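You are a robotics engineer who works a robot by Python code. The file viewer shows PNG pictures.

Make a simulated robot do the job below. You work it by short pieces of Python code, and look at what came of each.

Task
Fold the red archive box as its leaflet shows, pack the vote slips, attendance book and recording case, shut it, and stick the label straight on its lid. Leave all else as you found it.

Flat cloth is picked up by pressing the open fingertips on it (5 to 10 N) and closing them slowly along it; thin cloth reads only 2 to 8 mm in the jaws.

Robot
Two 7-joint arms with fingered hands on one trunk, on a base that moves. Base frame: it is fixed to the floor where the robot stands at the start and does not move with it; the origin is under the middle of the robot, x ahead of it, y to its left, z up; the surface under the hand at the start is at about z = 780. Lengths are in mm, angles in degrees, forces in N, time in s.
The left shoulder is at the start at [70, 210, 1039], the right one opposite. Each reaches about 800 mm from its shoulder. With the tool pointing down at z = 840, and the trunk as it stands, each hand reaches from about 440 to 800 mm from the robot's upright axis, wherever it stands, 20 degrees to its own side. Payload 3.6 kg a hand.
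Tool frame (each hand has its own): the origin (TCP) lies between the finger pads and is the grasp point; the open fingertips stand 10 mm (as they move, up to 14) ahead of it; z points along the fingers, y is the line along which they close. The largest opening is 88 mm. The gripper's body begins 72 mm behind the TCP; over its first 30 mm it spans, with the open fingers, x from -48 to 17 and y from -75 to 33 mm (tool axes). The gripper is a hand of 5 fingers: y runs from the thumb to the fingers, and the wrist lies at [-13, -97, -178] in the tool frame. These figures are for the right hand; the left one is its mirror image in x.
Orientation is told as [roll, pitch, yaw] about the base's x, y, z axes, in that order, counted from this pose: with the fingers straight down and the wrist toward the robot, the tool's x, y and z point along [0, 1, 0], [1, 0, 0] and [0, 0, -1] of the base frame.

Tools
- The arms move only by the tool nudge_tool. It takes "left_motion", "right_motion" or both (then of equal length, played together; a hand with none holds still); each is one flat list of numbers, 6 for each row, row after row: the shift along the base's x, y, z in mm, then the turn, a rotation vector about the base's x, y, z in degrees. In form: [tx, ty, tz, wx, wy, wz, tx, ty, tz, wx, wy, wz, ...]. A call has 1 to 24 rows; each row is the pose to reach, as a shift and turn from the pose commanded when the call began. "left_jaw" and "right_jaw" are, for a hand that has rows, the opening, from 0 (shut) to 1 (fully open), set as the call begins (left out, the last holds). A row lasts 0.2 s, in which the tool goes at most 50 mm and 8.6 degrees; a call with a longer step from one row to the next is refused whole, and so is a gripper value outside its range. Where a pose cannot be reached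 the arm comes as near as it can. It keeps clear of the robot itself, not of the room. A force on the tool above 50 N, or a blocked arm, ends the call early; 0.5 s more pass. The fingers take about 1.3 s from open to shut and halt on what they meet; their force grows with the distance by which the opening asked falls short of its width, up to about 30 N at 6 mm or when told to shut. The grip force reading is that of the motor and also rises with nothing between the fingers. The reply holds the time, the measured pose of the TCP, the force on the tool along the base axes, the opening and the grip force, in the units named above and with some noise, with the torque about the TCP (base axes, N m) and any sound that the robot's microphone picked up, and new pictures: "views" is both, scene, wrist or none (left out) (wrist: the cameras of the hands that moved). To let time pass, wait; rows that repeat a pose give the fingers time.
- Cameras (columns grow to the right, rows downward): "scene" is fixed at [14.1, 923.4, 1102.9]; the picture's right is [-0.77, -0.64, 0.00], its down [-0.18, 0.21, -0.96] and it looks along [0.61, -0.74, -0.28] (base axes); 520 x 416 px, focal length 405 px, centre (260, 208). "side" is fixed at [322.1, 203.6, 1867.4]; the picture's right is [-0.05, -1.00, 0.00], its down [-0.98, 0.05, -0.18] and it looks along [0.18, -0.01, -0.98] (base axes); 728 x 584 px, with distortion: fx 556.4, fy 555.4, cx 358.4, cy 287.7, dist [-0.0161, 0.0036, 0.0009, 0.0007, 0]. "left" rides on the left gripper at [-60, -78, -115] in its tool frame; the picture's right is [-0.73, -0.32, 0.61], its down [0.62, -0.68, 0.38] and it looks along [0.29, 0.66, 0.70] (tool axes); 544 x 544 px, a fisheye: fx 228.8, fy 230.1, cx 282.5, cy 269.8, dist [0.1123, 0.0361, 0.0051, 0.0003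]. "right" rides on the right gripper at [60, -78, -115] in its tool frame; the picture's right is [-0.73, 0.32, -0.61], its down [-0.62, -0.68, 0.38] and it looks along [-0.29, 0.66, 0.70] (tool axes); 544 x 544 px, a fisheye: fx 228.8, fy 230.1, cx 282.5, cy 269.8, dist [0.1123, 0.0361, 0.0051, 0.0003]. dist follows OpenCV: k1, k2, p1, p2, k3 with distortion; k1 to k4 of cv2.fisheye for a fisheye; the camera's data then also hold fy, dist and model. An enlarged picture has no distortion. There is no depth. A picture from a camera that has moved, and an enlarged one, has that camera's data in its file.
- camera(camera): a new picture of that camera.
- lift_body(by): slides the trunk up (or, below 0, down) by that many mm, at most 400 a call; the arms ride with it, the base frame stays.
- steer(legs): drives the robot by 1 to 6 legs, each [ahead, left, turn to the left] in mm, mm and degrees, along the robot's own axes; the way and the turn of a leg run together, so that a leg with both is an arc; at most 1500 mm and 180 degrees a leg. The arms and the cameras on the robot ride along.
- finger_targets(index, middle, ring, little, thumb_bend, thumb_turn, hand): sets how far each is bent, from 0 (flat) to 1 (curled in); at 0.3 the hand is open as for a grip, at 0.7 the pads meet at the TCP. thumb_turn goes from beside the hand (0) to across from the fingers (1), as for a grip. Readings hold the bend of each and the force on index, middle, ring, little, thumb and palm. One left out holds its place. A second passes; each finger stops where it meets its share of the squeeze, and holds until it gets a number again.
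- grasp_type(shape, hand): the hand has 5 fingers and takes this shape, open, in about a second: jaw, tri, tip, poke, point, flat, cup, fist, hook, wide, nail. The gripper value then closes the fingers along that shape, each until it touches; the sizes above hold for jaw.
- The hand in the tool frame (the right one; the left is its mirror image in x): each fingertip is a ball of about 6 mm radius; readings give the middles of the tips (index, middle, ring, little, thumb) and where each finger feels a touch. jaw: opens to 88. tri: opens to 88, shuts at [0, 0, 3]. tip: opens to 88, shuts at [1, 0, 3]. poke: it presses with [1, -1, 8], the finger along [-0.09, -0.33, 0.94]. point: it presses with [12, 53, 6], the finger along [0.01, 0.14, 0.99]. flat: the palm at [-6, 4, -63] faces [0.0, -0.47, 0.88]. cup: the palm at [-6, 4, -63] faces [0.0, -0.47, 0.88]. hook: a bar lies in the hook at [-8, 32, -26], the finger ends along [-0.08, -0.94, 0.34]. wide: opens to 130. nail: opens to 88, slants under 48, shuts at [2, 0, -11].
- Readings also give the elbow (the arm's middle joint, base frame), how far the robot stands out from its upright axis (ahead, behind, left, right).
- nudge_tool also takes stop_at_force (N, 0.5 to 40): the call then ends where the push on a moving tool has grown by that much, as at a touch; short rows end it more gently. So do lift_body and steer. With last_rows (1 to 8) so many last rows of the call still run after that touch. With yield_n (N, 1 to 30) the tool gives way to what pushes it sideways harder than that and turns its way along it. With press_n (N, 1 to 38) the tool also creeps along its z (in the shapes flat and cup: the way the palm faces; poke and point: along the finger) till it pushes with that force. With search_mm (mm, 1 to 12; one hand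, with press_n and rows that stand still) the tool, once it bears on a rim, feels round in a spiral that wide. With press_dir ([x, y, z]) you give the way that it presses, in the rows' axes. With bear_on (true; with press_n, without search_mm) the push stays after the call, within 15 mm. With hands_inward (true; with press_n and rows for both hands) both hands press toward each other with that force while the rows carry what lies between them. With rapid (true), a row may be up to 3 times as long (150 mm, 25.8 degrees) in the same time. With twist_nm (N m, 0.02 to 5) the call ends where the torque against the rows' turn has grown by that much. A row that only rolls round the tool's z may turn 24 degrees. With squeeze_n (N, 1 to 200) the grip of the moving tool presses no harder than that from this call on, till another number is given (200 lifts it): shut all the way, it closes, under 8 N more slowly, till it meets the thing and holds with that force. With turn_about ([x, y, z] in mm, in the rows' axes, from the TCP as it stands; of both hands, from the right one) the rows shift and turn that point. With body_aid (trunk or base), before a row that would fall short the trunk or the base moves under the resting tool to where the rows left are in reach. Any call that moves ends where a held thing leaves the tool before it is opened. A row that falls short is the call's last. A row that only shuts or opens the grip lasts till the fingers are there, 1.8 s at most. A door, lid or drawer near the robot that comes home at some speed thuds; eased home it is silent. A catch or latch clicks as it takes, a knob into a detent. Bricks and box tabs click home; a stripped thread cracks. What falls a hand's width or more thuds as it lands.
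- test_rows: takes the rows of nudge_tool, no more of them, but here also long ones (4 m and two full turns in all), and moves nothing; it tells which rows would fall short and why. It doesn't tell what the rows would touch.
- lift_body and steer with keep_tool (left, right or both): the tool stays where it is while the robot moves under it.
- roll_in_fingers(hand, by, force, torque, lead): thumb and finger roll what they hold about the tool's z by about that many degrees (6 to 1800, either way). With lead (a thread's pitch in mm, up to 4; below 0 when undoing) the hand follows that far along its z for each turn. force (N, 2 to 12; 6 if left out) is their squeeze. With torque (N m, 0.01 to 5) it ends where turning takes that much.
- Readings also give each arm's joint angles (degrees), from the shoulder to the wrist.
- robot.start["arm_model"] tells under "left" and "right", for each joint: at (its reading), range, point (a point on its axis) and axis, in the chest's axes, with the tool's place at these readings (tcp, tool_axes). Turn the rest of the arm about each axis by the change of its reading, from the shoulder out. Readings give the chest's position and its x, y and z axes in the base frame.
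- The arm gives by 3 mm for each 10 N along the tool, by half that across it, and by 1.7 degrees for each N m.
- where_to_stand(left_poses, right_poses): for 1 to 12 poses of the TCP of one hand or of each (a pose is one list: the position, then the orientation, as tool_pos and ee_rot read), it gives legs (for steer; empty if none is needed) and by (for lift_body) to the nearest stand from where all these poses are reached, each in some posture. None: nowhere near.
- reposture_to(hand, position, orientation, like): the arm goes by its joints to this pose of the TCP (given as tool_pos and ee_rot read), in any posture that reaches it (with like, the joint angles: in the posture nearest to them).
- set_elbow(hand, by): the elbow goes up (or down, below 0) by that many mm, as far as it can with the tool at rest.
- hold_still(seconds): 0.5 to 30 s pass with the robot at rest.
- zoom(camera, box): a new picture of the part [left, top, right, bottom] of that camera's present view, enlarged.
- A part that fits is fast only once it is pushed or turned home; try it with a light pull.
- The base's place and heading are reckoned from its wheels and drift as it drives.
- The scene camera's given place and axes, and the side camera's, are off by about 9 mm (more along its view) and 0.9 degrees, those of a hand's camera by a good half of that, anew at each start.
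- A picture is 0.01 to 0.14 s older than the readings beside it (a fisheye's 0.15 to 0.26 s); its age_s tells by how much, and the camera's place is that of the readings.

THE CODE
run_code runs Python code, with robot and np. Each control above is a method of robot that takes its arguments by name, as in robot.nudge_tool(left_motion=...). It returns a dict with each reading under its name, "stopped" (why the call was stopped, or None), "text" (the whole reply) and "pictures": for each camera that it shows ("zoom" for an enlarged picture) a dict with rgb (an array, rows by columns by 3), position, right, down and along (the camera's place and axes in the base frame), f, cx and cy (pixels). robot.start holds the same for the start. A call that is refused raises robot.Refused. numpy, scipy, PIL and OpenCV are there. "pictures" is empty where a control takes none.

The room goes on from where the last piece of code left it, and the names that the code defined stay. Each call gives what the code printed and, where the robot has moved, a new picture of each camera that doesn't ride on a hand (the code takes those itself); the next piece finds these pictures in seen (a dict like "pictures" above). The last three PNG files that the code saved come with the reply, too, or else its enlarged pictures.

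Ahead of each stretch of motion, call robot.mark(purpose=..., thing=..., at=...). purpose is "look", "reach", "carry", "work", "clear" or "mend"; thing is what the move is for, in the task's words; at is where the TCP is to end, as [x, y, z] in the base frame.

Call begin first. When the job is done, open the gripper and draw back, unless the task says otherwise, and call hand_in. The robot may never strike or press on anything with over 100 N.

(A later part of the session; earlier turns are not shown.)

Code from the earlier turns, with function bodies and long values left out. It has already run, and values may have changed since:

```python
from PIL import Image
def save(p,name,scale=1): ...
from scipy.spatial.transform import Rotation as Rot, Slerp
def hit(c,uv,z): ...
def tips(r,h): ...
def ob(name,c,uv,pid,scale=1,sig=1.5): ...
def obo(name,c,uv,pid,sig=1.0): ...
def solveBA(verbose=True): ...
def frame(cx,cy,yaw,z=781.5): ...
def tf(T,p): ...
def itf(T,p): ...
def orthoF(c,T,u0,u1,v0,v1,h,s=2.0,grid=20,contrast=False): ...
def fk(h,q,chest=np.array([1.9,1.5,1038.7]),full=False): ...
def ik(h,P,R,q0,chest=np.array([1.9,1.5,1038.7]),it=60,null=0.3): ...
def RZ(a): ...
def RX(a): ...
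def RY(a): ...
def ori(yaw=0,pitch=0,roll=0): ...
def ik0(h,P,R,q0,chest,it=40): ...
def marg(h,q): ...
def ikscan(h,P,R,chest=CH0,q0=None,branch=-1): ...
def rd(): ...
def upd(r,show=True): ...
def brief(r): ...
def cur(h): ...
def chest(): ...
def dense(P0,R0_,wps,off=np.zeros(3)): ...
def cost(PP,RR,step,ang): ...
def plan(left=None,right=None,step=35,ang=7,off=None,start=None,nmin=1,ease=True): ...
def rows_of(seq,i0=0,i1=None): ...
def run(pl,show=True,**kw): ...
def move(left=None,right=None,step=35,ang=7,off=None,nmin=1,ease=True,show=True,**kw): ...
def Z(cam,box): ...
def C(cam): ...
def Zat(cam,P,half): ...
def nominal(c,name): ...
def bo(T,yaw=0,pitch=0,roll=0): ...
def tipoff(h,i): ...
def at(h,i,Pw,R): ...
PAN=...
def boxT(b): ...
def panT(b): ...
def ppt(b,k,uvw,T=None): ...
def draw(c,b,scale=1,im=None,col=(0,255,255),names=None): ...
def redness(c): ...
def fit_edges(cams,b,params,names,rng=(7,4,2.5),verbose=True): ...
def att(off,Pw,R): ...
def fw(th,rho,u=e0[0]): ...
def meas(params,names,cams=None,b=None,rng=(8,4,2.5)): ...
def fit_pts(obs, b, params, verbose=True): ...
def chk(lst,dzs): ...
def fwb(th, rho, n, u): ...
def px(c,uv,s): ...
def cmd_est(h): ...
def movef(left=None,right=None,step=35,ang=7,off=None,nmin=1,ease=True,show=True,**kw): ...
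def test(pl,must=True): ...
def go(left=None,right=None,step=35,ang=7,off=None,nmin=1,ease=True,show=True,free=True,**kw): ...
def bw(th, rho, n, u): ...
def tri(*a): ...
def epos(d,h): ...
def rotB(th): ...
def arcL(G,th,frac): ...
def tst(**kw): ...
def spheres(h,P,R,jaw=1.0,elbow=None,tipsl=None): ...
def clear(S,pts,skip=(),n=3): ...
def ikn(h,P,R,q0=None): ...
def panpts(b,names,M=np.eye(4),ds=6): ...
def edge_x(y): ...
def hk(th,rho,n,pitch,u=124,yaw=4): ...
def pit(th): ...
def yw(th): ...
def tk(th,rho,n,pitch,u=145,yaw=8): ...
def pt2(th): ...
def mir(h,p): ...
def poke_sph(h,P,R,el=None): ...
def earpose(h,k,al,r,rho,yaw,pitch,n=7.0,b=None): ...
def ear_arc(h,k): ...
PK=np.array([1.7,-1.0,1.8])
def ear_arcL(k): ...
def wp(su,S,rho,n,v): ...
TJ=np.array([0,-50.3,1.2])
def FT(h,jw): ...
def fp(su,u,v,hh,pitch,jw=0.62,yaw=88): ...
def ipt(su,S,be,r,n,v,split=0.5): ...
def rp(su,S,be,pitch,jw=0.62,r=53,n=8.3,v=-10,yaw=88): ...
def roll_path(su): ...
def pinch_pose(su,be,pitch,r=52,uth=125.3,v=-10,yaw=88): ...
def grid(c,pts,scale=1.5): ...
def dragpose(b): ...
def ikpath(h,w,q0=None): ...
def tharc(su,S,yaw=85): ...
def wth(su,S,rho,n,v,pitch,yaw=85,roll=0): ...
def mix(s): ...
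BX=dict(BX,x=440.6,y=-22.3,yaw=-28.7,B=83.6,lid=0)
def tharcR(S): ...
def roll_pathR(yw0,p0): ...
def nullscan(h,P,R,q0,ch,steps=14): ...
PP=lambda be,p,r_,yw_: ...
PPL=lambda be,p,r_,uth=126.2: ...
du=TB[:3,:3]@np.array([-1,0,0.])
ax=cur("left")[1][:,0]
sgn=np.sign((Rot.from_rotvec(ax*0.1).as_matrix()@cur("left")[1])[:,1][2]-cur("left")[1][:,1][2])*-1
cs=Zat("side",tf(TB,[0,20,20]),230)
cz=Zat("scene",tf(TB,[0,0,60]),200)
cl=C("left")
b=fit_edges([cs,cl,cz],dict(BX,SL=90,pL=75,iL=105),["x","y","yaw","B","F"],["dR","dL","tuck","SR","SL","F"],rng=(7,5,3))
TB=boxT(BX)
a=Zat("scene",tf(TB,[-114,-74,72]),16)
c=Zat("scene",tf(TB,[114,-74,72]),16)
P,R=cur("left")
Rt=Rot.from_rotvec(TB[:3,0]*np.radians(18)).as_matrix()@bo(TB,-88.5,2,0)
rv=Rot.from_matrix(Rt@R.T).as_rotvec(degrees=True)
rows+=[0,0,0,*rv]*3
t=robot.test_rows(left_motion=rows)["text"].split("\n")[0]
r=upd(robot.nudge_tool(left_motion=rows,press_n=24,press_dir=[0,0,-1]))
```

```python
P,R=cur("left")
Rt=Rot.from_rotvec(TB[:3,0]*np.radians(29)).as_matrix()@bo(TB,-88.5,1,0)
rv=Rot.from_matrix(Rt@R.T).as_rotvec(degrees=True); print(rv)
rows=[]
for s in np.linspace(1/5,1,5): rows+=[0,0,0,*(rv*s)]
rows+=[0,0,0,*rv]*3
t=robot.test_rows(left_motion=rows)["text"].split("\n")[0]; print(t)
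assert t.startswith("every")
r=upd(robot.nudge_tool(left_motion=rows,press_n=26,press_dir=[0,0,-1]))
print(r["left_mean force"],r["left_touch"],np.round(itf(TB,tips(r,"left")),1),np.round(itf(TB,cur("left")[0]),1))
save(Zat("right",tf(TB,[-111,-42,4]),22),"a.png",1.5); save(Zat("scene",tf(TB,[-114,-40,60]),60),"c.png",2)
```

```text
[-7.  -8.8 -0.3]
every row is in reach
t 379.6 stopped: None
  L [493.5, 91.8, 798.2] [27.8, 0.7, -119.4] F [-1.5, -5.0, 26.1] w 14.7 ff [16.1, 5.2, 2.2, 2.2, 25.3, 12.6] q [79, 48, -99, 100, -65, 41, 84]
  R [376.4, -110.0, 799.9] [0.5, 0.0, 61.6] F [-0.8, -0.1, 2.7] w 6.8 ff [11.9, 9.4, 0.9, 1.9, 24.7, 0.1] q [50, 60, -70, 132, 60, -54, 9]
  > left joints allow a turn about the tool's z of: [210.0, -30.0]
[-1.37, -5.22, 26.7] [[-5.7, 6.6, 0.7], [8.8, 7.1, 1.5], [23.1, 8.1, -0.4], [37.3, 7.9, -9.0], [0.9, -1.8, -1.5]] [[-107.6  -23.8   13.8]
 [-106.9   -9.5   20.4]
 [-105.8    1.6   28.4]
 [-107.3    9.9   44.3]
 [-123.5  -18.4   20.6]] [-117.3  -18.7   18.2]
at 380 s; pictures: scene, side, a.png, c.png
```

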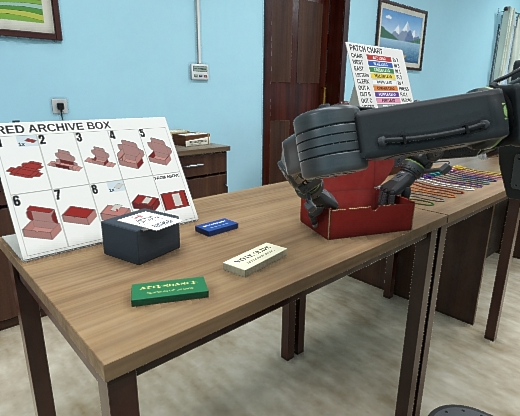

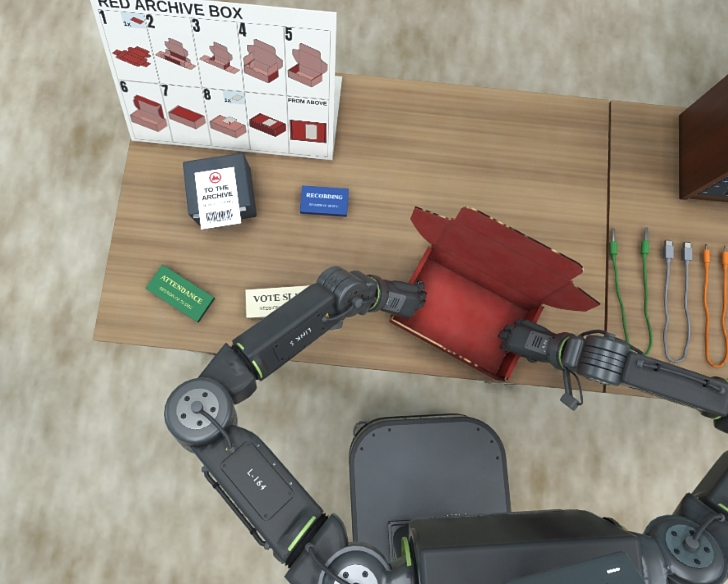

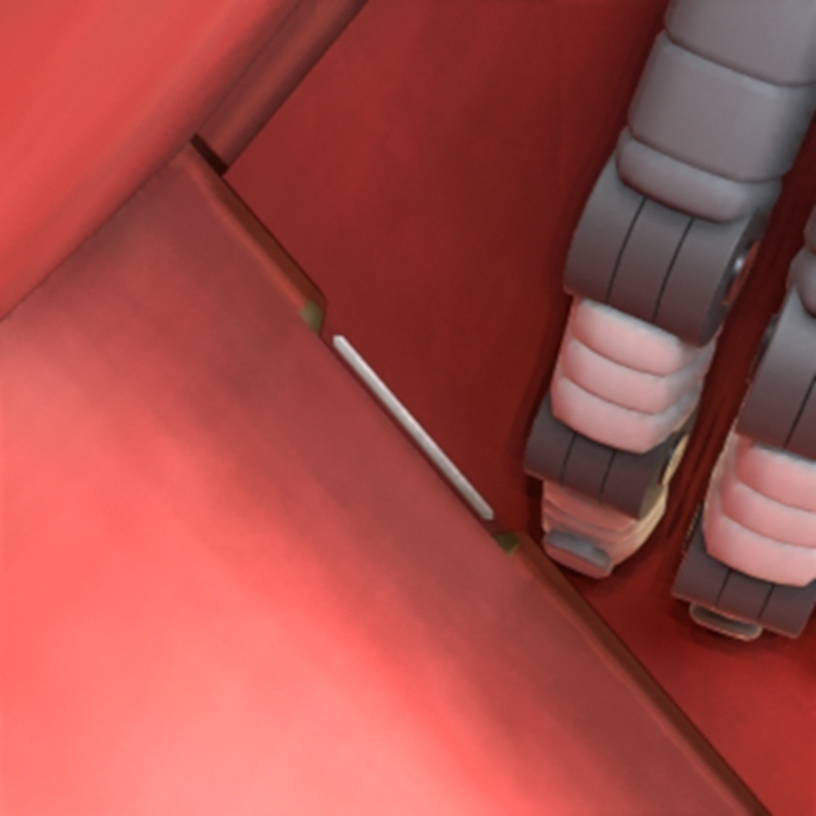

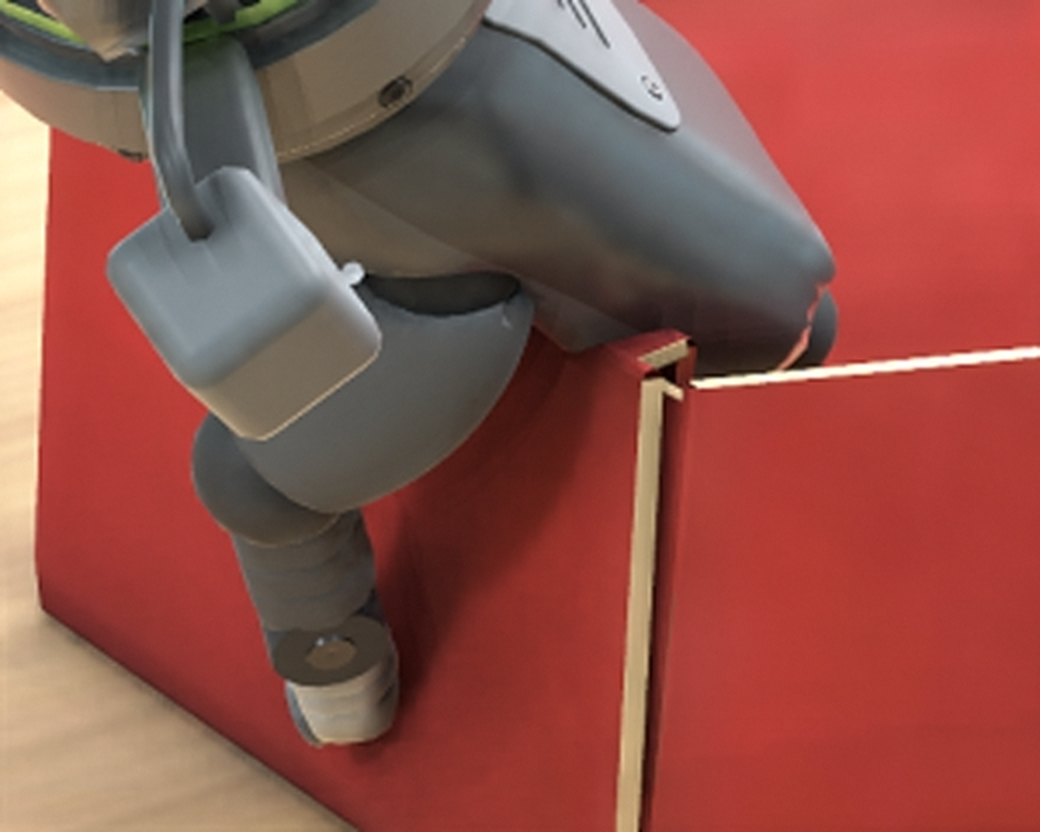

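```python
r=upd(robot.nudge_tool(left_motion=[0,0,0,0,0,0]*7,left_jaw=0,squeeze_n=8,press_n=26,press_dir=[0,0,-1]))
print(r["left_mean force"],r["left_finger_force"],r["left_touch"],np.round(itf(TB,tips(r,"left")),1),np.round(itf(TB,cur("left")[0]),1))
save(Zat("right",tf(TB,[-111,-42,4]),22),"a.png",1.5); save(Zat("scene",tf(TB,[-114,-40,60]),60),"c.png",2)
```

```text
t 381.4 stopped: None
  L [494.3, 92.3, 797.7] [27.8, 0.8, -119.3] F [-3.1, -7.4, 25.7] w 13.7 ff [3.4, 2.1, 0.7, 0.8, 4.9, 19.5] q [79, 48, -99, 100, -65, 41, 84]
  R [376.0, -108.8, 800.1] [0.4, -0.1, 61.7] F [0.7, 0.7, 1.5] w 6.9 ff [12.7, 9.5, 1.1, 2.1, 24.2, 0.0] q [50, 60, -70, 132, 60, -54, 9]
  > left joints allow a turn about the tool's z of: [210.0, -130.0]
  > heard: click, click
[-2.68, -6.96, 24.81] 8.1 [[-4.6, 6.0, 3.0], [8.3, 7.4, 3.2], [23.1, 7.5, 0.2], [36.8, 7.6, -10.1], [-0.1, -3.1, -0.1]] [[-108.3  -21.7   12.7]
 [-107.3   -8.1   19.1]
 [-106.6    2.    27.9]
 [-107.     9.    43.3]
 [-124.9  -18.4   17.5]] [-118.1  -18.3   17.7]
at 381 s; pictures: scene, side, a.png, c.png
```

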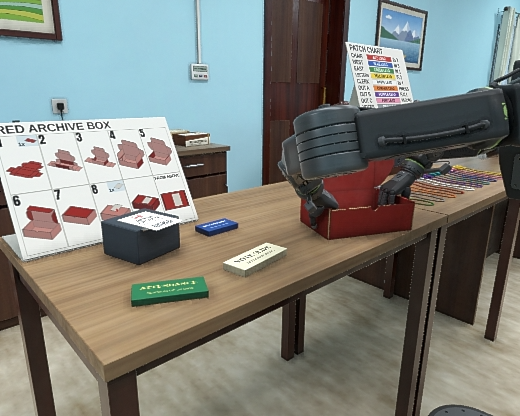

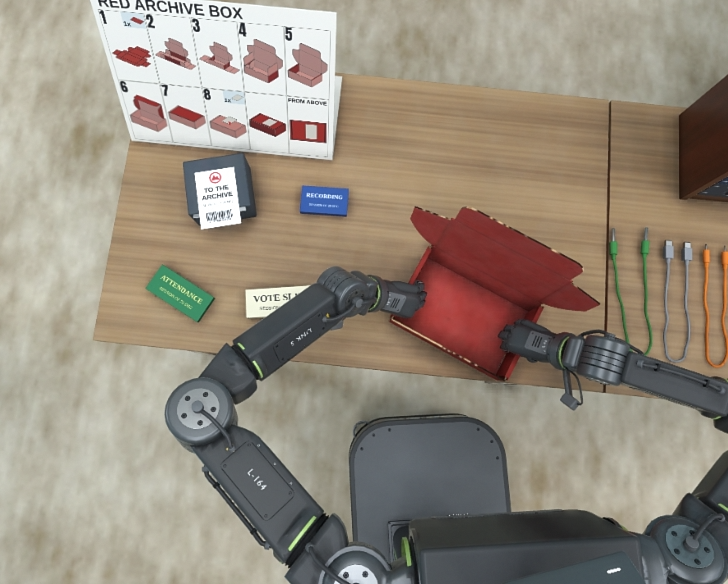

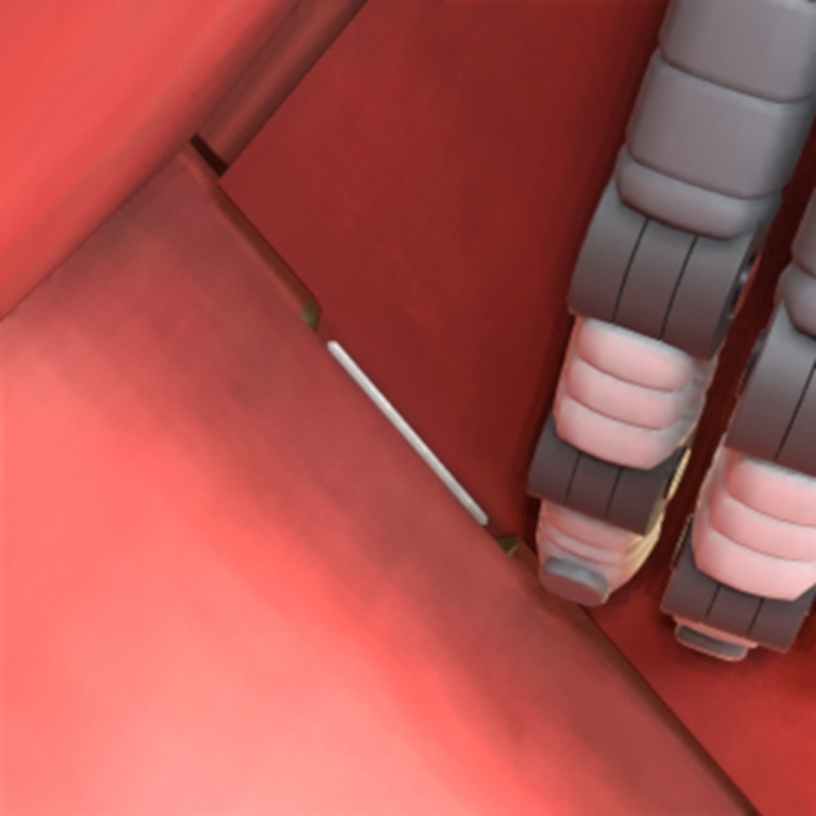

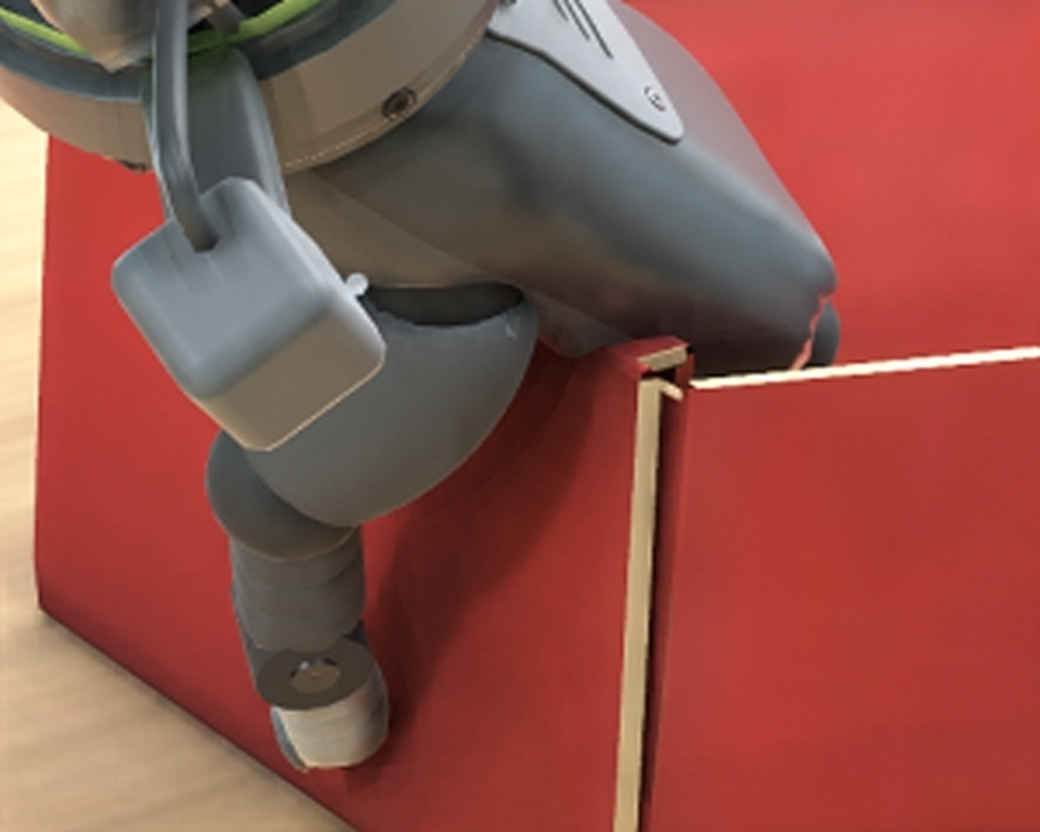

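```python
BX.update(SL=90,pL=75,iL=105,SR=90,pR=75,iR=105)
save(Zat("side",[670,440,858],110),"a.png",1.3); save(Zat("scene",[670,440,840],110),"b.png",2)
def bestik(h,P,R,ch):
    out={}
    for br,seeds in ((-1,([60,50,-70,110,80,-45,0],[90,50,-110,110,20,-40,60])),(1,([85,50,-100,110,-70,45,120],[95,80,-130,115,10,40,40]))):
        best=(-99,None)
        for s in seeds:
            m,q=nullscan(h,np.array(P,float),R,np.array(s,float),ch,12)
            if m>best[0] and np.sign(q[5])==br: best=(m,q)
        out[br]=best
    return out
def lidpt(b,k,uvw): return ppt(b,k,uvw)
def keyposes(b):
    T=boxT(b); K=[]
    K.append(("left","item",(tf(T,[0,-5,14]),bo(T,0,0,0))))
    for h,su,k in (("left",-1,"dL"),("right",1,"dR")):
        for a,yw_ in ((0,80),(125,65)):
            bb=dict(b,B=88); bb[k]=a
            K.append((h,"flap%d"%a,att(mir(h,PK),ppt(bb,k,(su*(107.7+48),146.5+62,-7)),bo(T,su*yw_,-48,0))))
    K.append(("left","hold",(tf(T,[-114,-35,55]),bo(T,-88,0,0))))
    for a,p in ((0,-38),(90,-22)):
        K.append(("right","lid%d"%a,att(PK,ppt(dict(b,B=88,lid=a),"lid",(88,146.5+115,-7)),bo(T,85,p,0))))
    K.append(("left","tuck",att(TJ,tf(T,[-45,-95,50]),bo(T,-25,-38,0))))
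    K.append(("left","tuck2",att(TJ,tf(T,[-45,-72,105]),bo(T,-25,-35,0))))
    K.append(("left","label",(tf(T,[20,-43,95]),bo(T,0,-55,0))))
    return K
for x,y,yaw in ((490,10,-15),(520,30,-25),(520,0,0),(540,40,-10)):
    b=dict(BX,x=x,y=y,yaw=yaw); print((x,y,yaw))
    print("   ",[(h[0]+n,)+tuple(round(v[0]) for v in bestik(h,*PR,chest()).values()) for h,n,PR in keyposes(b)])
print({k:(round(v[0]),v[1] if v[1] is None else np.round(v[1])) for k,v in bestik("left",[645,434,858],ori(7,-55,0),chest()).items()})
```

```text
(490, 10, -15)
    [('litem', 23, -59), ('lflap0', -99, -99), ('lflap125', 27, 37), ('rflap0', 36, 47), ('rflap125', 23, -99), ('lhold', 24, 28), ('rlid0', 40, 48), ('rlid90', 21, 18), ('ltuck', 9, -22), ('ltuck2', 9, -34), ('llabel', 14, 14)]
(520, 30, -25)
    [('litem', 32, -48), ('lflap0', -99, -99), ('lflap125', 9, 12), ('rflap0', 37, 37), ('rflap125', 20, 20), ('lhold', 10, 16), ('rlid0', 42, 42), ('rlid90', 20, -16), ('ltuck', 21, -99), ('ltuck2', 21, -15), ('llabel', 15, 15)]
(520, 0, 0)
    [('litem', 20, -67), ('lflap0', 12, 15), ('lflap125', 43, 48), ('rflap0', 12, 16), ('rflap125', 44, 47), ('lhold', 35, 36), ('rlid0', 17, 22), ('rlid90', 37, 44), ('ltuck', 10, -32), ('ltuck2', 10, -40), ('llabel', 26, 6)]
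(540, 40, -10)
    [('litem', 26, -59), ('lflap0', -99, -99), ('lflap125', 25, 33), ('rflap0', 30, 39), ('rflap125', 39, 39), ('lhold', 21, 26), ('rlid0', 31, 41), ('rlid90', 38, 38), ('ltuck', 16, -21), ('ltuck2', 16, -33), ('llabel', 20, 18)]
{-1: (60, array([ 15.,  46., -13.,  84., -45., -12.,  92.])), 1: (41, array([ 46.,  66., -70.,  84., 123.,  35., -44.]))}
at 381 s; pictures: a.png, b.png
```

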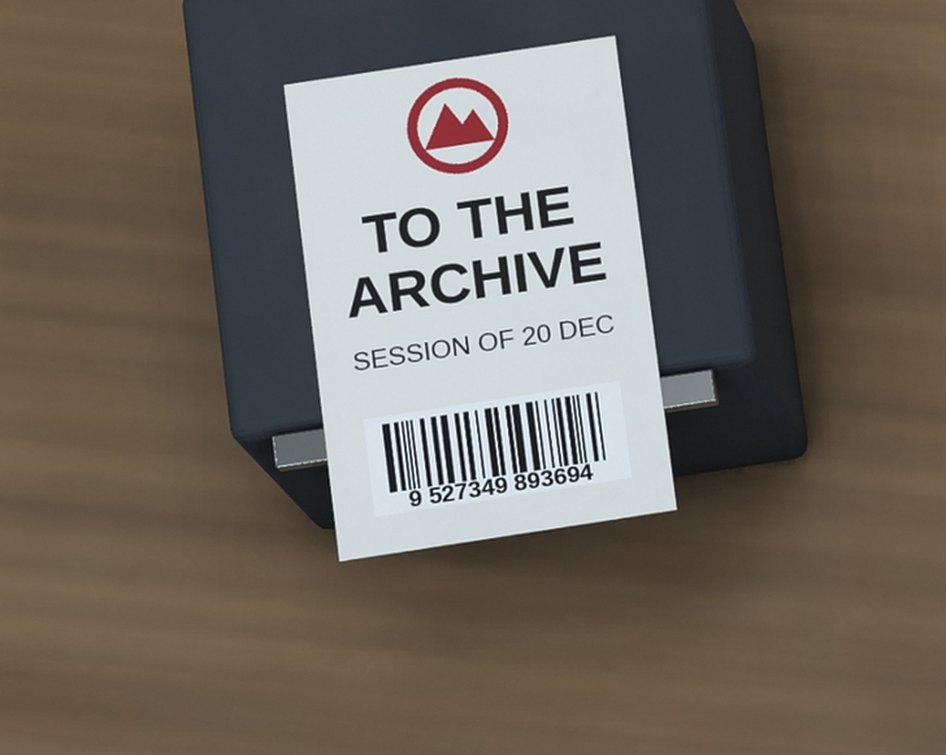

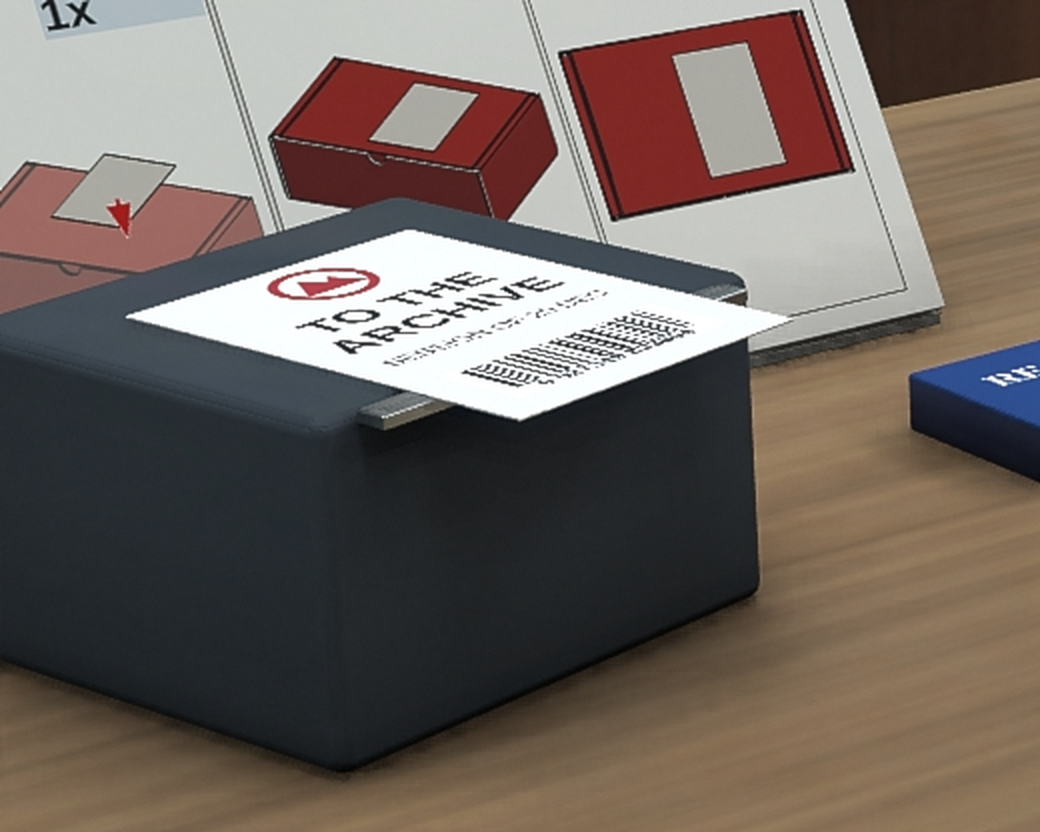

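```python
cs=C("side"); cc=C("scene"); cl=C("left"); cr=C("right")
save(cs,"a.png",1.6); save(cc,"b.png",2)
im=Image.new("RGB",(1088,544)); im.paste(Image.fromarray(cl["rgb"]),(0,0)); im.paste(Image.fromarray(cr["rgb"]),(544,0)); im=im.resize((1632,816),Image.LANCZOS); im.save("c.png")
brief(rd()); print(rd()["text"])
```

```text
t 381.4 stopped: None
  L [494.3, 92.3, 797.7] [27.8, 0.8, -119.3] F [-3.1, -7.4, 25.7] w 13.7 ff [3.4, 2.1, 0.7, 0.8, 4.9, 19.5] q [79, 48, -99, 100, -65, 41, 84]
  R [376.0, -108.8, 800.1] [0.4, -0.1, 61.7] F [0.7, 0.7, 1.5] w 6.9 ff [12.7, 9.5, 1.1, 2.1, 24.2, 0.0] q [50, 60, -70, 132, 60, -54, 9]
  > left joints allow a turn about the tool's z of: [210.0, -130.0]
  > heard: click, click
clock: 381.4
left_tool_pos: [494.3, 92.3, 797.7]
left_ee_rot: [27.8, 0.8, -119.3]
left_ft_force: [-3.1, -7.4, 25.7]
left_mean force: [-2.68, -6.96, 24.81]
left_torque: [0.69, 0.65, 0.21]
left_gripper_width: 13.7
left_finger_force: 8.1
left_shape: jaw
left_bend: [0.67, 0.66, 0.65, 0.66, 0.65, 1.0]
left_finger forces: [3.4, 2.1, 0.7, 0.8, 4.9, 19.5]
left_fingertips: [[-5.6, 9.8, 2.6], [9.3, 11.2, 3.2], [22.4, 12.2, 0.1], [35.8, 11.9, -10.3], [0.0, -6.7, 0.3]]
left_touch: [[-4.6, 6.0, 3.0], [8.3, 7.4, 3.2], [23.1, 7.5, 0.2], [36.8, 7.6, -10.1], [-0.1, -3.1, -0.1]]
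left_joint angles: [78.7, 48.2, -98.9, 100.0, -64.8, 40.9, 84.3]
left_elbow: [288.0, 420.1, 1045.5]
right_tool_pos: [376.0, -108.8, 800.1]
right_ee_rot: [0.4, -0.1, 61.7]
right_ft_force: [0.7, 0.7, 1.5]
right_mean force: [-0.55, 0.98, 2.16]
right_torque: [-0.04, 0.05, 0.09]
right_gripper_width: 6.9
right_finger_force: 29.7
right_shape: jaw
right_bend: [0.7, 0.71, 0.7, 0.71, 0.66, 1.0]
right_finger forces: [12.7, 9.5, 1.1, 2.1, 24.2, 0.0]
right_fingertips: [[4.0, 6.9, 1.9], [-8.8, 5.7, -0.1], [-22.9, 7.1, -2.6], [-36.4, 5.4, -11.2], [0.1, -8.9, 1.5]]
right_touch: [[4.0, 4.4, 2.6], [-9.3, 2.7, -0.6], [-22.8, 1.4, -1.2], [-36.0, 1.4, -11.5], [0.0, -5.7, 0.7]]
right_joint angles: [49.6, 59.8, -70.5, 132.0, 60.0, -54.2, 8.7]
right_elbow: [214.2, -463.3, 986.1]
left joints allow a turn about the tool's z of: [210.0, -130.0]
trunk travel left (down, up): [-629.0, 311.0]
robot x, y, heading: [-1.7, -1.9, 0.1]
stands out: [532.0, 267.0, 488.0, 531.0]
chest position: [0.5, -0.7, 1094.6]
chest axes: [[1.0, -0.0001, 0.001], [0.0001, 1.0, 0.0018], [-0.001, -0.0018, 1.0]]
heard: click, click
at 381 s; pictures: a.png, b.png, c.png
```

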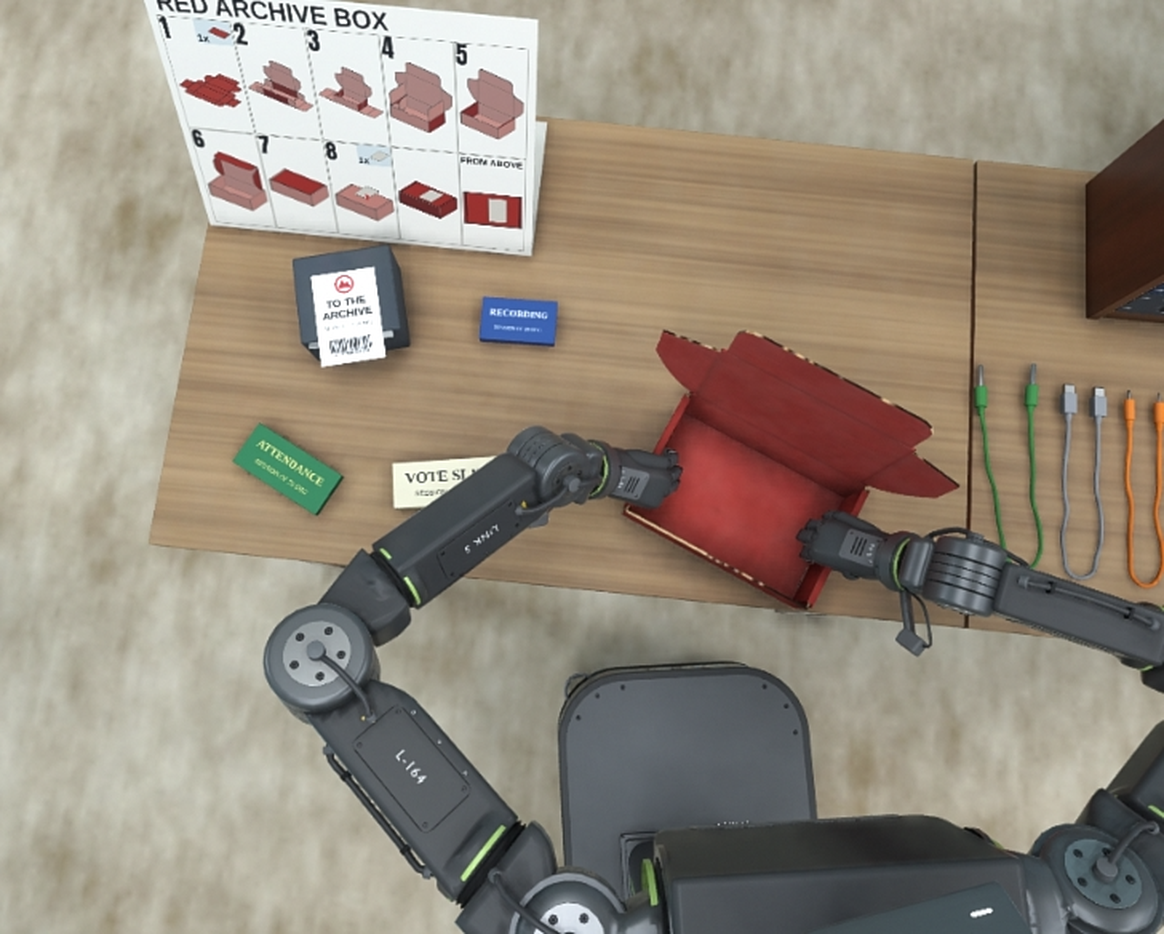

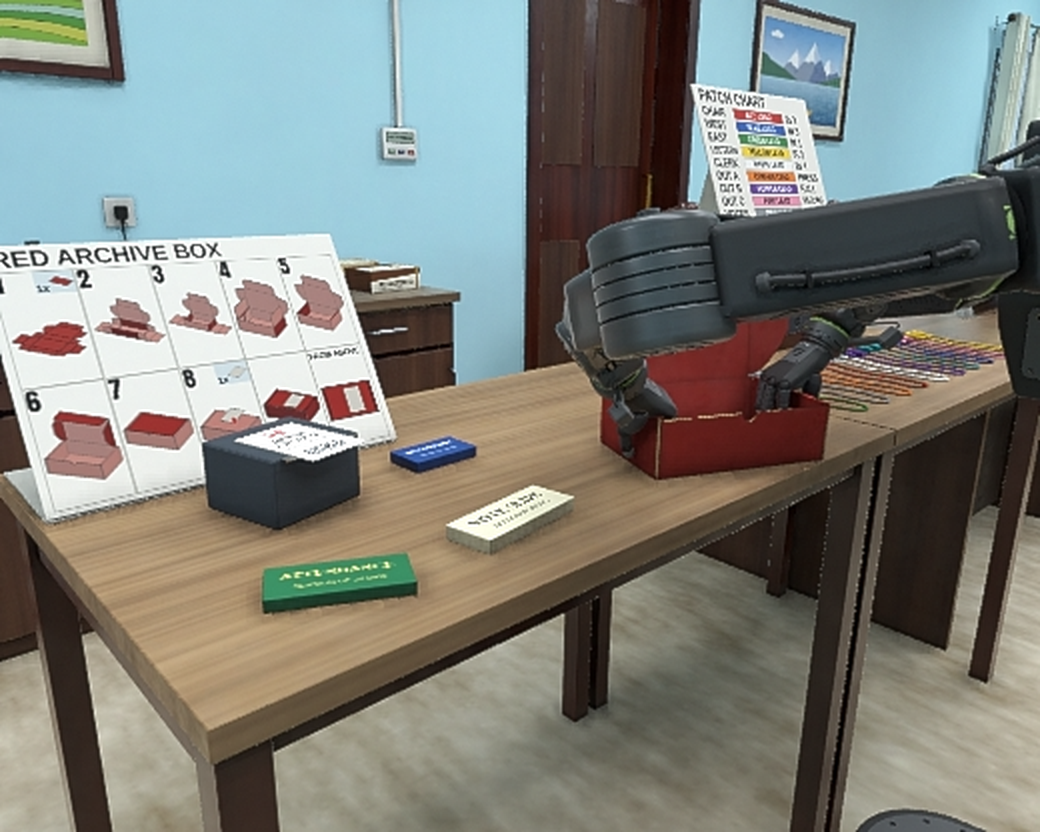

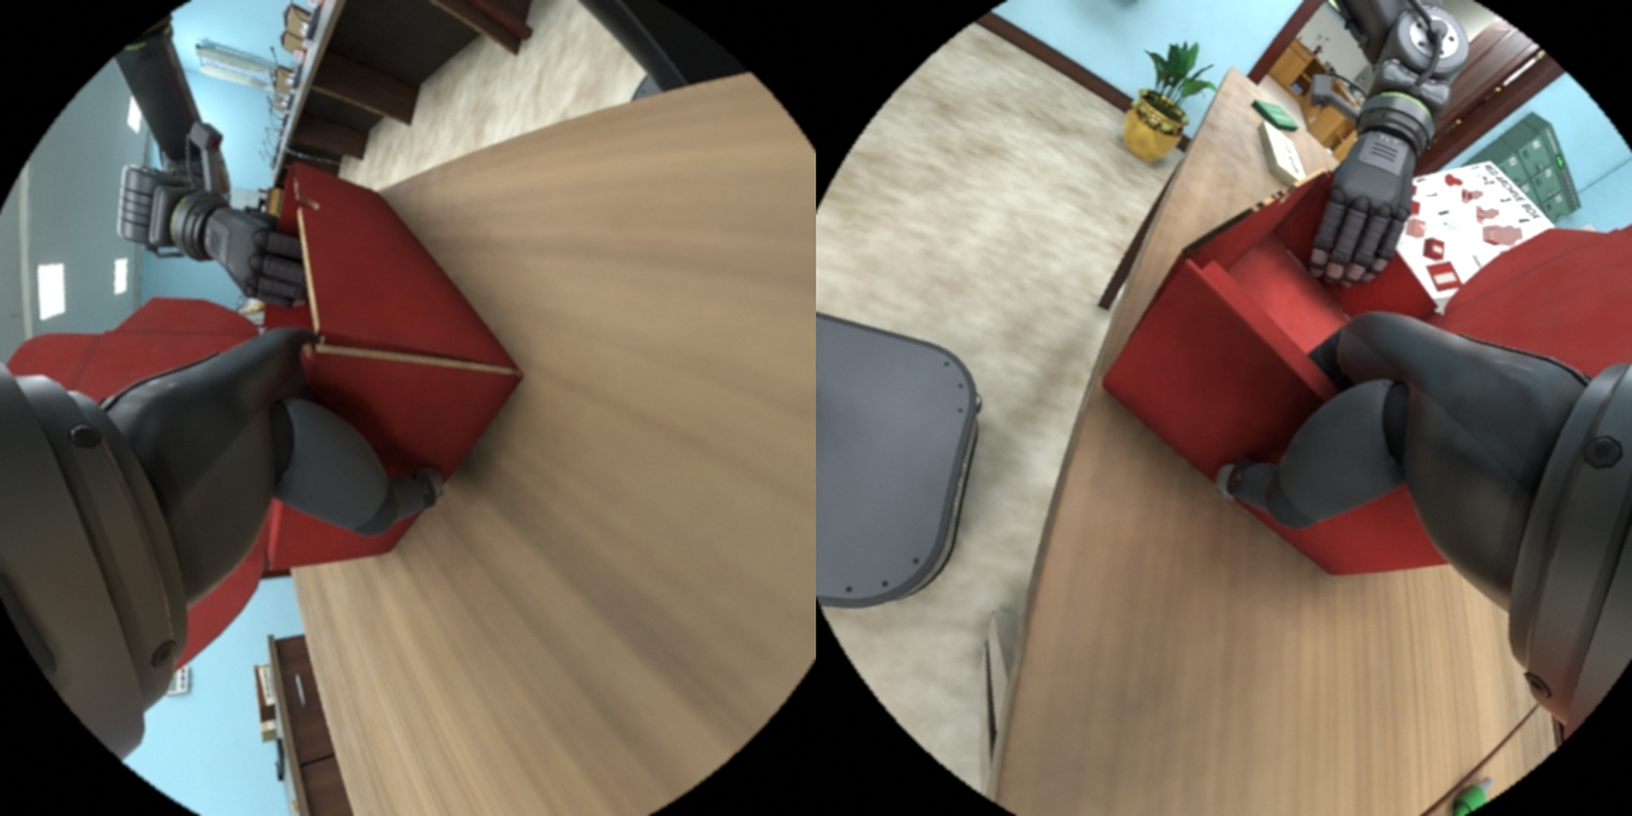

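```python
P0,R0=cur("left")
Pup=P0+[0,0,90]
Rup=ori(-119.3,0,0)
w=[(P0,R0),(Pup,Rup)]
Pend=np.array([493,330,850.])
for s in np.linspace(0,1,9)[1:]:
    w.append((Pup+(Pend-Pup)*s+[0,0,30*np.sin(np.pi*s)],ori(-119.3*(1-s),0,0)))
for x in ikpath("left",w): print(x)
for nm,P,R in (("slips",(493,330,790),ori(0)),("book",(520,530,790),ori(-35)),("case",(696,232,790),ori(-3)),("box",(505,0,793),ori(0)),("box up",(505,0,900),ori(0))):
    o=bestik("left",P,R,chest()); print(nm,{k:(round(v[0]),None if v[1] is None else np.round(v[1]).astype(int).tolist()) for k,v in o.items()})
z1=Zat("side",(696,232,796),90); save(z1,"a.png",1)
z2=Zat("side",(520,530,794),110); save(z2,"b.png",1)
z3=Zat("scene",(696,232,796),90); save(z3,"c.png",1)
print(z1["rgb"].shape,z3["rgb"].shape)
```

```text
[78, 48, -99, 99, -65, 41, 84, np.float64(0.0)]
[89, 9, -98, 53, -71, 125, -21, np.float64(0.0)]
[88, 17, -95, 56, -65, 123, -8, np.float64(0.0)]
[88, 25, -93, 60, -59, 120, 4, np.float64(0.0)]
[87, 34, -91, 65, -55, 114, 15, np.float64(0.0)]
[86, 42, -90, 69, -52, 108, 24, np.float64(0.0)]
[85, 50, -90, 73, -50, 100, 32, np.float64(0.0)]
[83, 58, -89, 77, -48, 91, 39, np.float64(0.0)]
[81, 65, -89, 81, -48, 81, 46, np.float64(0.0)]
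[79, 71, -90, 85, -47, 70, 53, np.float64(0.0)]
slips {-1: (17, [77, 68, -99, 80, 137, -64, -136]), 1: (22, [95, 65, -124, 80, -31, 59, 37])}
book {-1: (-99, None), 1: (-99, None)}
case {-1: (-99, None), 1: (-99, None)}
box {-1: (45, [80, 33, -101, 94, 110, -36, -84]), 1: (44, [79, 33, -100, 94, -71, 37, 96])}
box up {-1: (42, [97, 35, -105, 99, 121, -39, -80]), 1: (41, [97, 35, -105, 99, -60, 40, 100])}
(581, 728, 3) (416, 520, 3)
at 381 s; pictures: a.png, b.png, c.png
```

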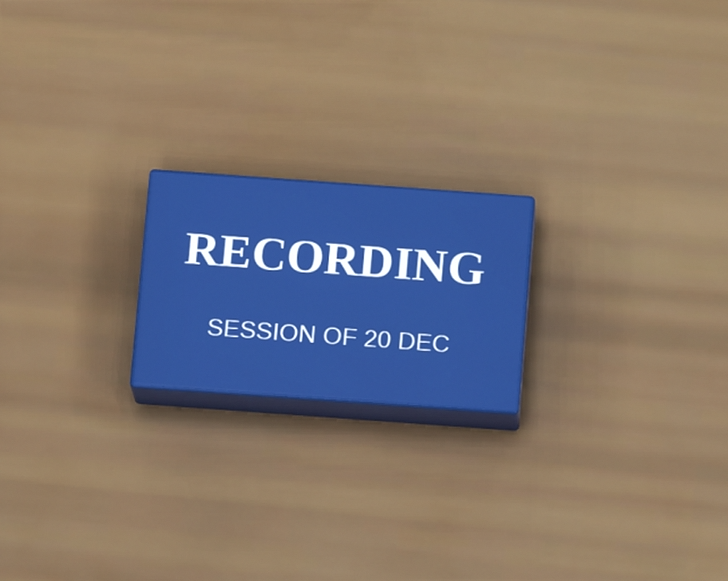

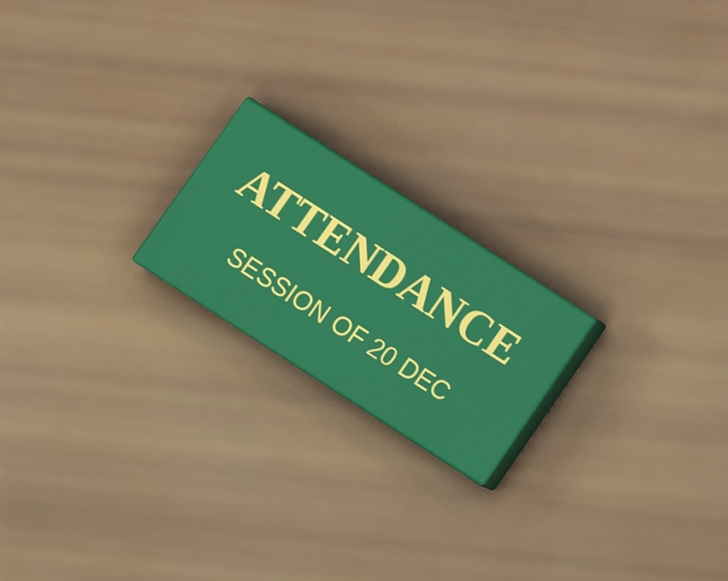

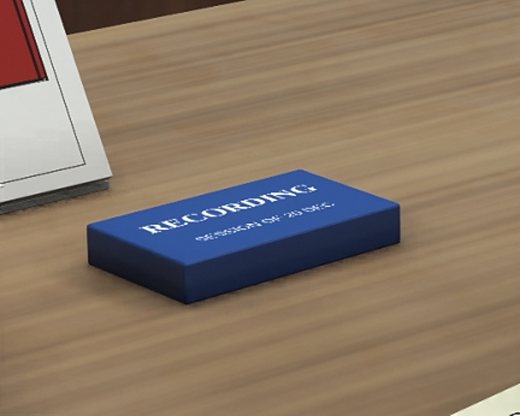

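```python
R0=np.array([[0,1,0],[1,0,0],[0,0,-1.]])
print(np.round(ori(0),3)); print(np.round(cur("left")[1],3))
p_,r_=fk("left",np.array(rd()["left_joint angles"]),chest())[:2]; print(np.round(p_,1)); print(np.round(r_,3))
Pa,Ra=cur("left")
Pup=Pa+[0,0,90]
w=[(Pa,Ra),(Pup,ori(-119.3))]
Pend=np.array([493,330,850.])
for s in np.linspace(0,1,9)[1:]:
    w.append((Pup+(Pend-Pup)*s+[0,0,30*np.sin(np.pi*s)],ori(-119.3*(1-s),0,0)))
for x in ikpath("left",w): print(x)
for nm,P,R in (("slips",(493,330,790),ori(0)),("book",(520,530,790),ori(-35)),("case",(696,232,790),ori(-3)),("box",(505,0,793),ori(0)),("box up",(505,0,900),ori(0))):
    o=bestik("left",P,R,chest()); print(nm,{k:(round(v[0]),None if v[1] is None else np.round(v[1]).astype(int).tolist()) for k,v in o.items()})
case=np.array([hit(z1,uv,796) for uv in ((151,170),(535,197),(519,413),(131,385))]); print(np.round(case,1),case.mean(0))
book=np.array([hit(z2,uv,794) for uv in ((248,97),(598,319),(485,487),(132,259))]); print(np.round(book,1),book.mean(0))
print(np.round(tri((z1,(131,385),1),(z3,(186,266),1))[0],1) if True else 0)
```

```text
[[ 0.  1.  0.]
 [ 1.  0.  0.]
 [ 0.  0. -1.]]
[[ 0.8 -0.5  0.4]
 [-0.4 -0.9 -0.2]
 [ 0.5 -0.  -0.9]]
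[493.   91.6 799.6]
[[ 0.8 -0.5  0.4]
 [-0.4 -0.9 -0.2]
 [ 0.5 -0.  -0.9]]
[78, 48, -99, 99, -65, 41, 84, np.float64(0.0)]
[92, 35, -99, 83, -50, 73, 100, np.float64(0.0)]
[94, 44, -101, 90, -52, 65, 112, np.float64(0.0)]
[97, 52, -103, 97, -56, 58, 124, np.float64(0.0)]
[101, 58, -107, 103, -63, 51, 139, np.float64(0.0)]
[104, 64, -111, 108, -72, 45, 156, np.float64(0.0)]
[107, 69, -116, 112, -85, 42, 175, np.float64(0.0)]
[109, 73, -119, 115, -99, 42, 196, np.float64(0.0)]
[108, 75, -120, 117, -114, 44, 217, np.float64(0.0)]
[106, 77, -121, 117, -125, 49, 235, np.float64(0.0)]
slips {-1: (31, [90, 74, -115, 113, 45, -44, 62]), 1: (-58, [46, 74, -64, 113, -135, 52, 230])}
book {-1: (29, [76, 71, -97, 55, 135, -52, -70]), 1: (32, [86, 70, -115, 55, -35, 49, 106])}
case {-1: (41, [83, 32, -104, 59, 72, -40, 37]), 1: (-36, [66, 32, -69, 59, -127, 53, 208])}
box {-1: (19, [103, 11, -128, 105, 51, -60, 113]), 1: (-68, [42, 15, -58, 105, -168, 95, 240])}
box up {-1: (21, [118, 14, -124, 109, 67, -60, 105]), 1: (-75, [61, 17, -62, 109, -150, 105, 247])}
[[729.2 282.2 796. ]
 [717.5 188.4 796. ]
 [662.6 195.1 796. ]
 [674.5 289.  796. ]] [695.9 238.7 796. ]
[[580.  564.9 794. ]
 [508.5 462.8 794. ]
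 [461.1 495.7 794. ]
 [533.3 598.1 794. ]] [520.7 530.4 794. ]
674.4
at 381 s; pictures: none, as the robot has not moved
```

```python
Pa,Ra=cur("left")
Pup=Pa+[0,0,85]
qa,e,_=ikn("left",Pup,ori(-115,0,15)); print(np.round(qa))
m,qb=bestik("left",(493,330,860),ori(1),chest())[-1]; print(m,np.round(qb))
pts=panpts(BX,list(PAN))
for s in np.linspace(0,1,11):
    q=qa+(qb-qa)*s; p_,r_,jp,_=fk("left",q,chest(),True)
    S=spheres("left",p_,r_,0.8,jp[3])
    print(round(s,1),np.round(p_),np.round(r_[:,2],2),"minz",round(min(x[1][2]-x[2] for x in S)),clear(S,pts))
```

```text
[ 91.  45. -98.  97. -58.  56. 100.]
26.07949224942 [ 104.   77. -117.  118.   56.  -52.   55.]
0.0 [494.  92. 883.] [ 0.2 -0.1 -1. ] minz 873 [('tip0', 34), ('tip1', 35), ('tip2', 39)]
0.1 [500.  75. 908.] [ 0.3 -0.3 -0.9] minz 891 [('thtip', 44), ('tip3', 51), ('f3', 54)]
0.2 [515.  70. 935.] [ 0.3 -0.4 -0.9] minz 912 [('tip3', 38), ('tip2', 40), ('f3', 43)]
0.3 [536.  78. 959.] [ 0.4 -0.5 -0.8] minz 930 [('tip2', 27), ('tip3', 31), ('tip1', 34)]
0.4 [560. 100. 975.] [ 0.5 -0.5 -0.7] minz 943 [('tip1', 28), ('tip2', 31), ('tip0', 32)]
0.5 [581. 134. 980.] [ 0.5 -0.4 -0.7] minz 946 [('tip0', 39), ('tip1', 42), ('tip2', 51)]
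0.6 [594. 176. 973.] [ 0.6 -0.3 -0.8] minz 938 [('tip0', 68), ('f0', 75), ('tip1', 79)]
0.7 [594. 223. 953.] [ 0.5 -0.2 -0.8] minz 922 [('tip0', 116), ('f0', 117), ('tip1', 128)]
0.8 [577. 267. 924.] [ 0.4 -0.1 -0.9] minz 898 [('tip0', 164), ('f0', 165), ('cam', 167)]
0.9 [543. 304. 891.] [ 0.2 -0.  -1. ] minz 873 [('cam', 172), ('thtip', 189), ('th', 189)]
1.0 [493. 330. 860.] [ 0. -0. -1.] minz 850 [('cam', 178), ('th', 200), ('thtip', 200)]
at 381 s; pictures: none, as the robot has not moved
```

```python
Pa,Ra=cur("left")
robot.mark(purpose="clear",thing="left side wall of the box",at=[485,190,890])
w=[(Pa+[0,0,3],Ra),(Pa+[0,0,40],ori(-119,0,24)),(Pa+[-3,8,88],ori(-115,0,17)),(np.array([485,190,890.]),ori(-88,0,8))]
print(ikpath("left",w))
st={"left":cmd_est("left")}
pl=plan(w,None,32,7,None,st,1,True); test(pl)
# two slow first rows let the fingers open while the preload is taken off
seq=pl["left"]; seq=[seq[0],(seq[0][0]+[0,0,3],seq[0][1]),(seq[0][0]+[0,0,7],seq[0][1])]+[s for s in seq[1:] if s[0][2]>seq[0][0][2]+9]
r=run({"left":seq},left_jaw=0.4)
cs=C("side"); save(Zat("side",(450,-10,820),190),"a.png",1.5)
```

```text
[[79, 48, -99, 100, -64, 41, 84, np.float64(0.0)], [84, 48, -98, 100, -62, 47, 89, np.float64(0.0)], [91, 48, -98, 100, -59, 55, 100, np.float64(0.0)], [96, 61, -103, 105, -63, 52, 122, np.float64(0.0)]]
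t 384.2 stopped: None
  L [484.6, 189.9, 886.2] [9.4, -0.6, -88.0] F [0.8, -0.8, -0.9] w 36.3 ff [0.0, 0.1, 0.1, 0.1, 0.1, 0.0] q [94, 63, -101, 107, -66, 51, 123]
  R [378.1, -107.7, 800.6] [0.4, 0.0, 61.5] F [-0.6, 0.3, 3.6] w 6.7 ff [12.2, 9.9, 1.2, 1.1, 24.4, 0.0] q [50, 60, -70, 132, 60, -54, 9]
  > left joints allow a turn about the tool's z of: [100.0, -30.0]
at 384 s; pictures: scene, side, a.png
```

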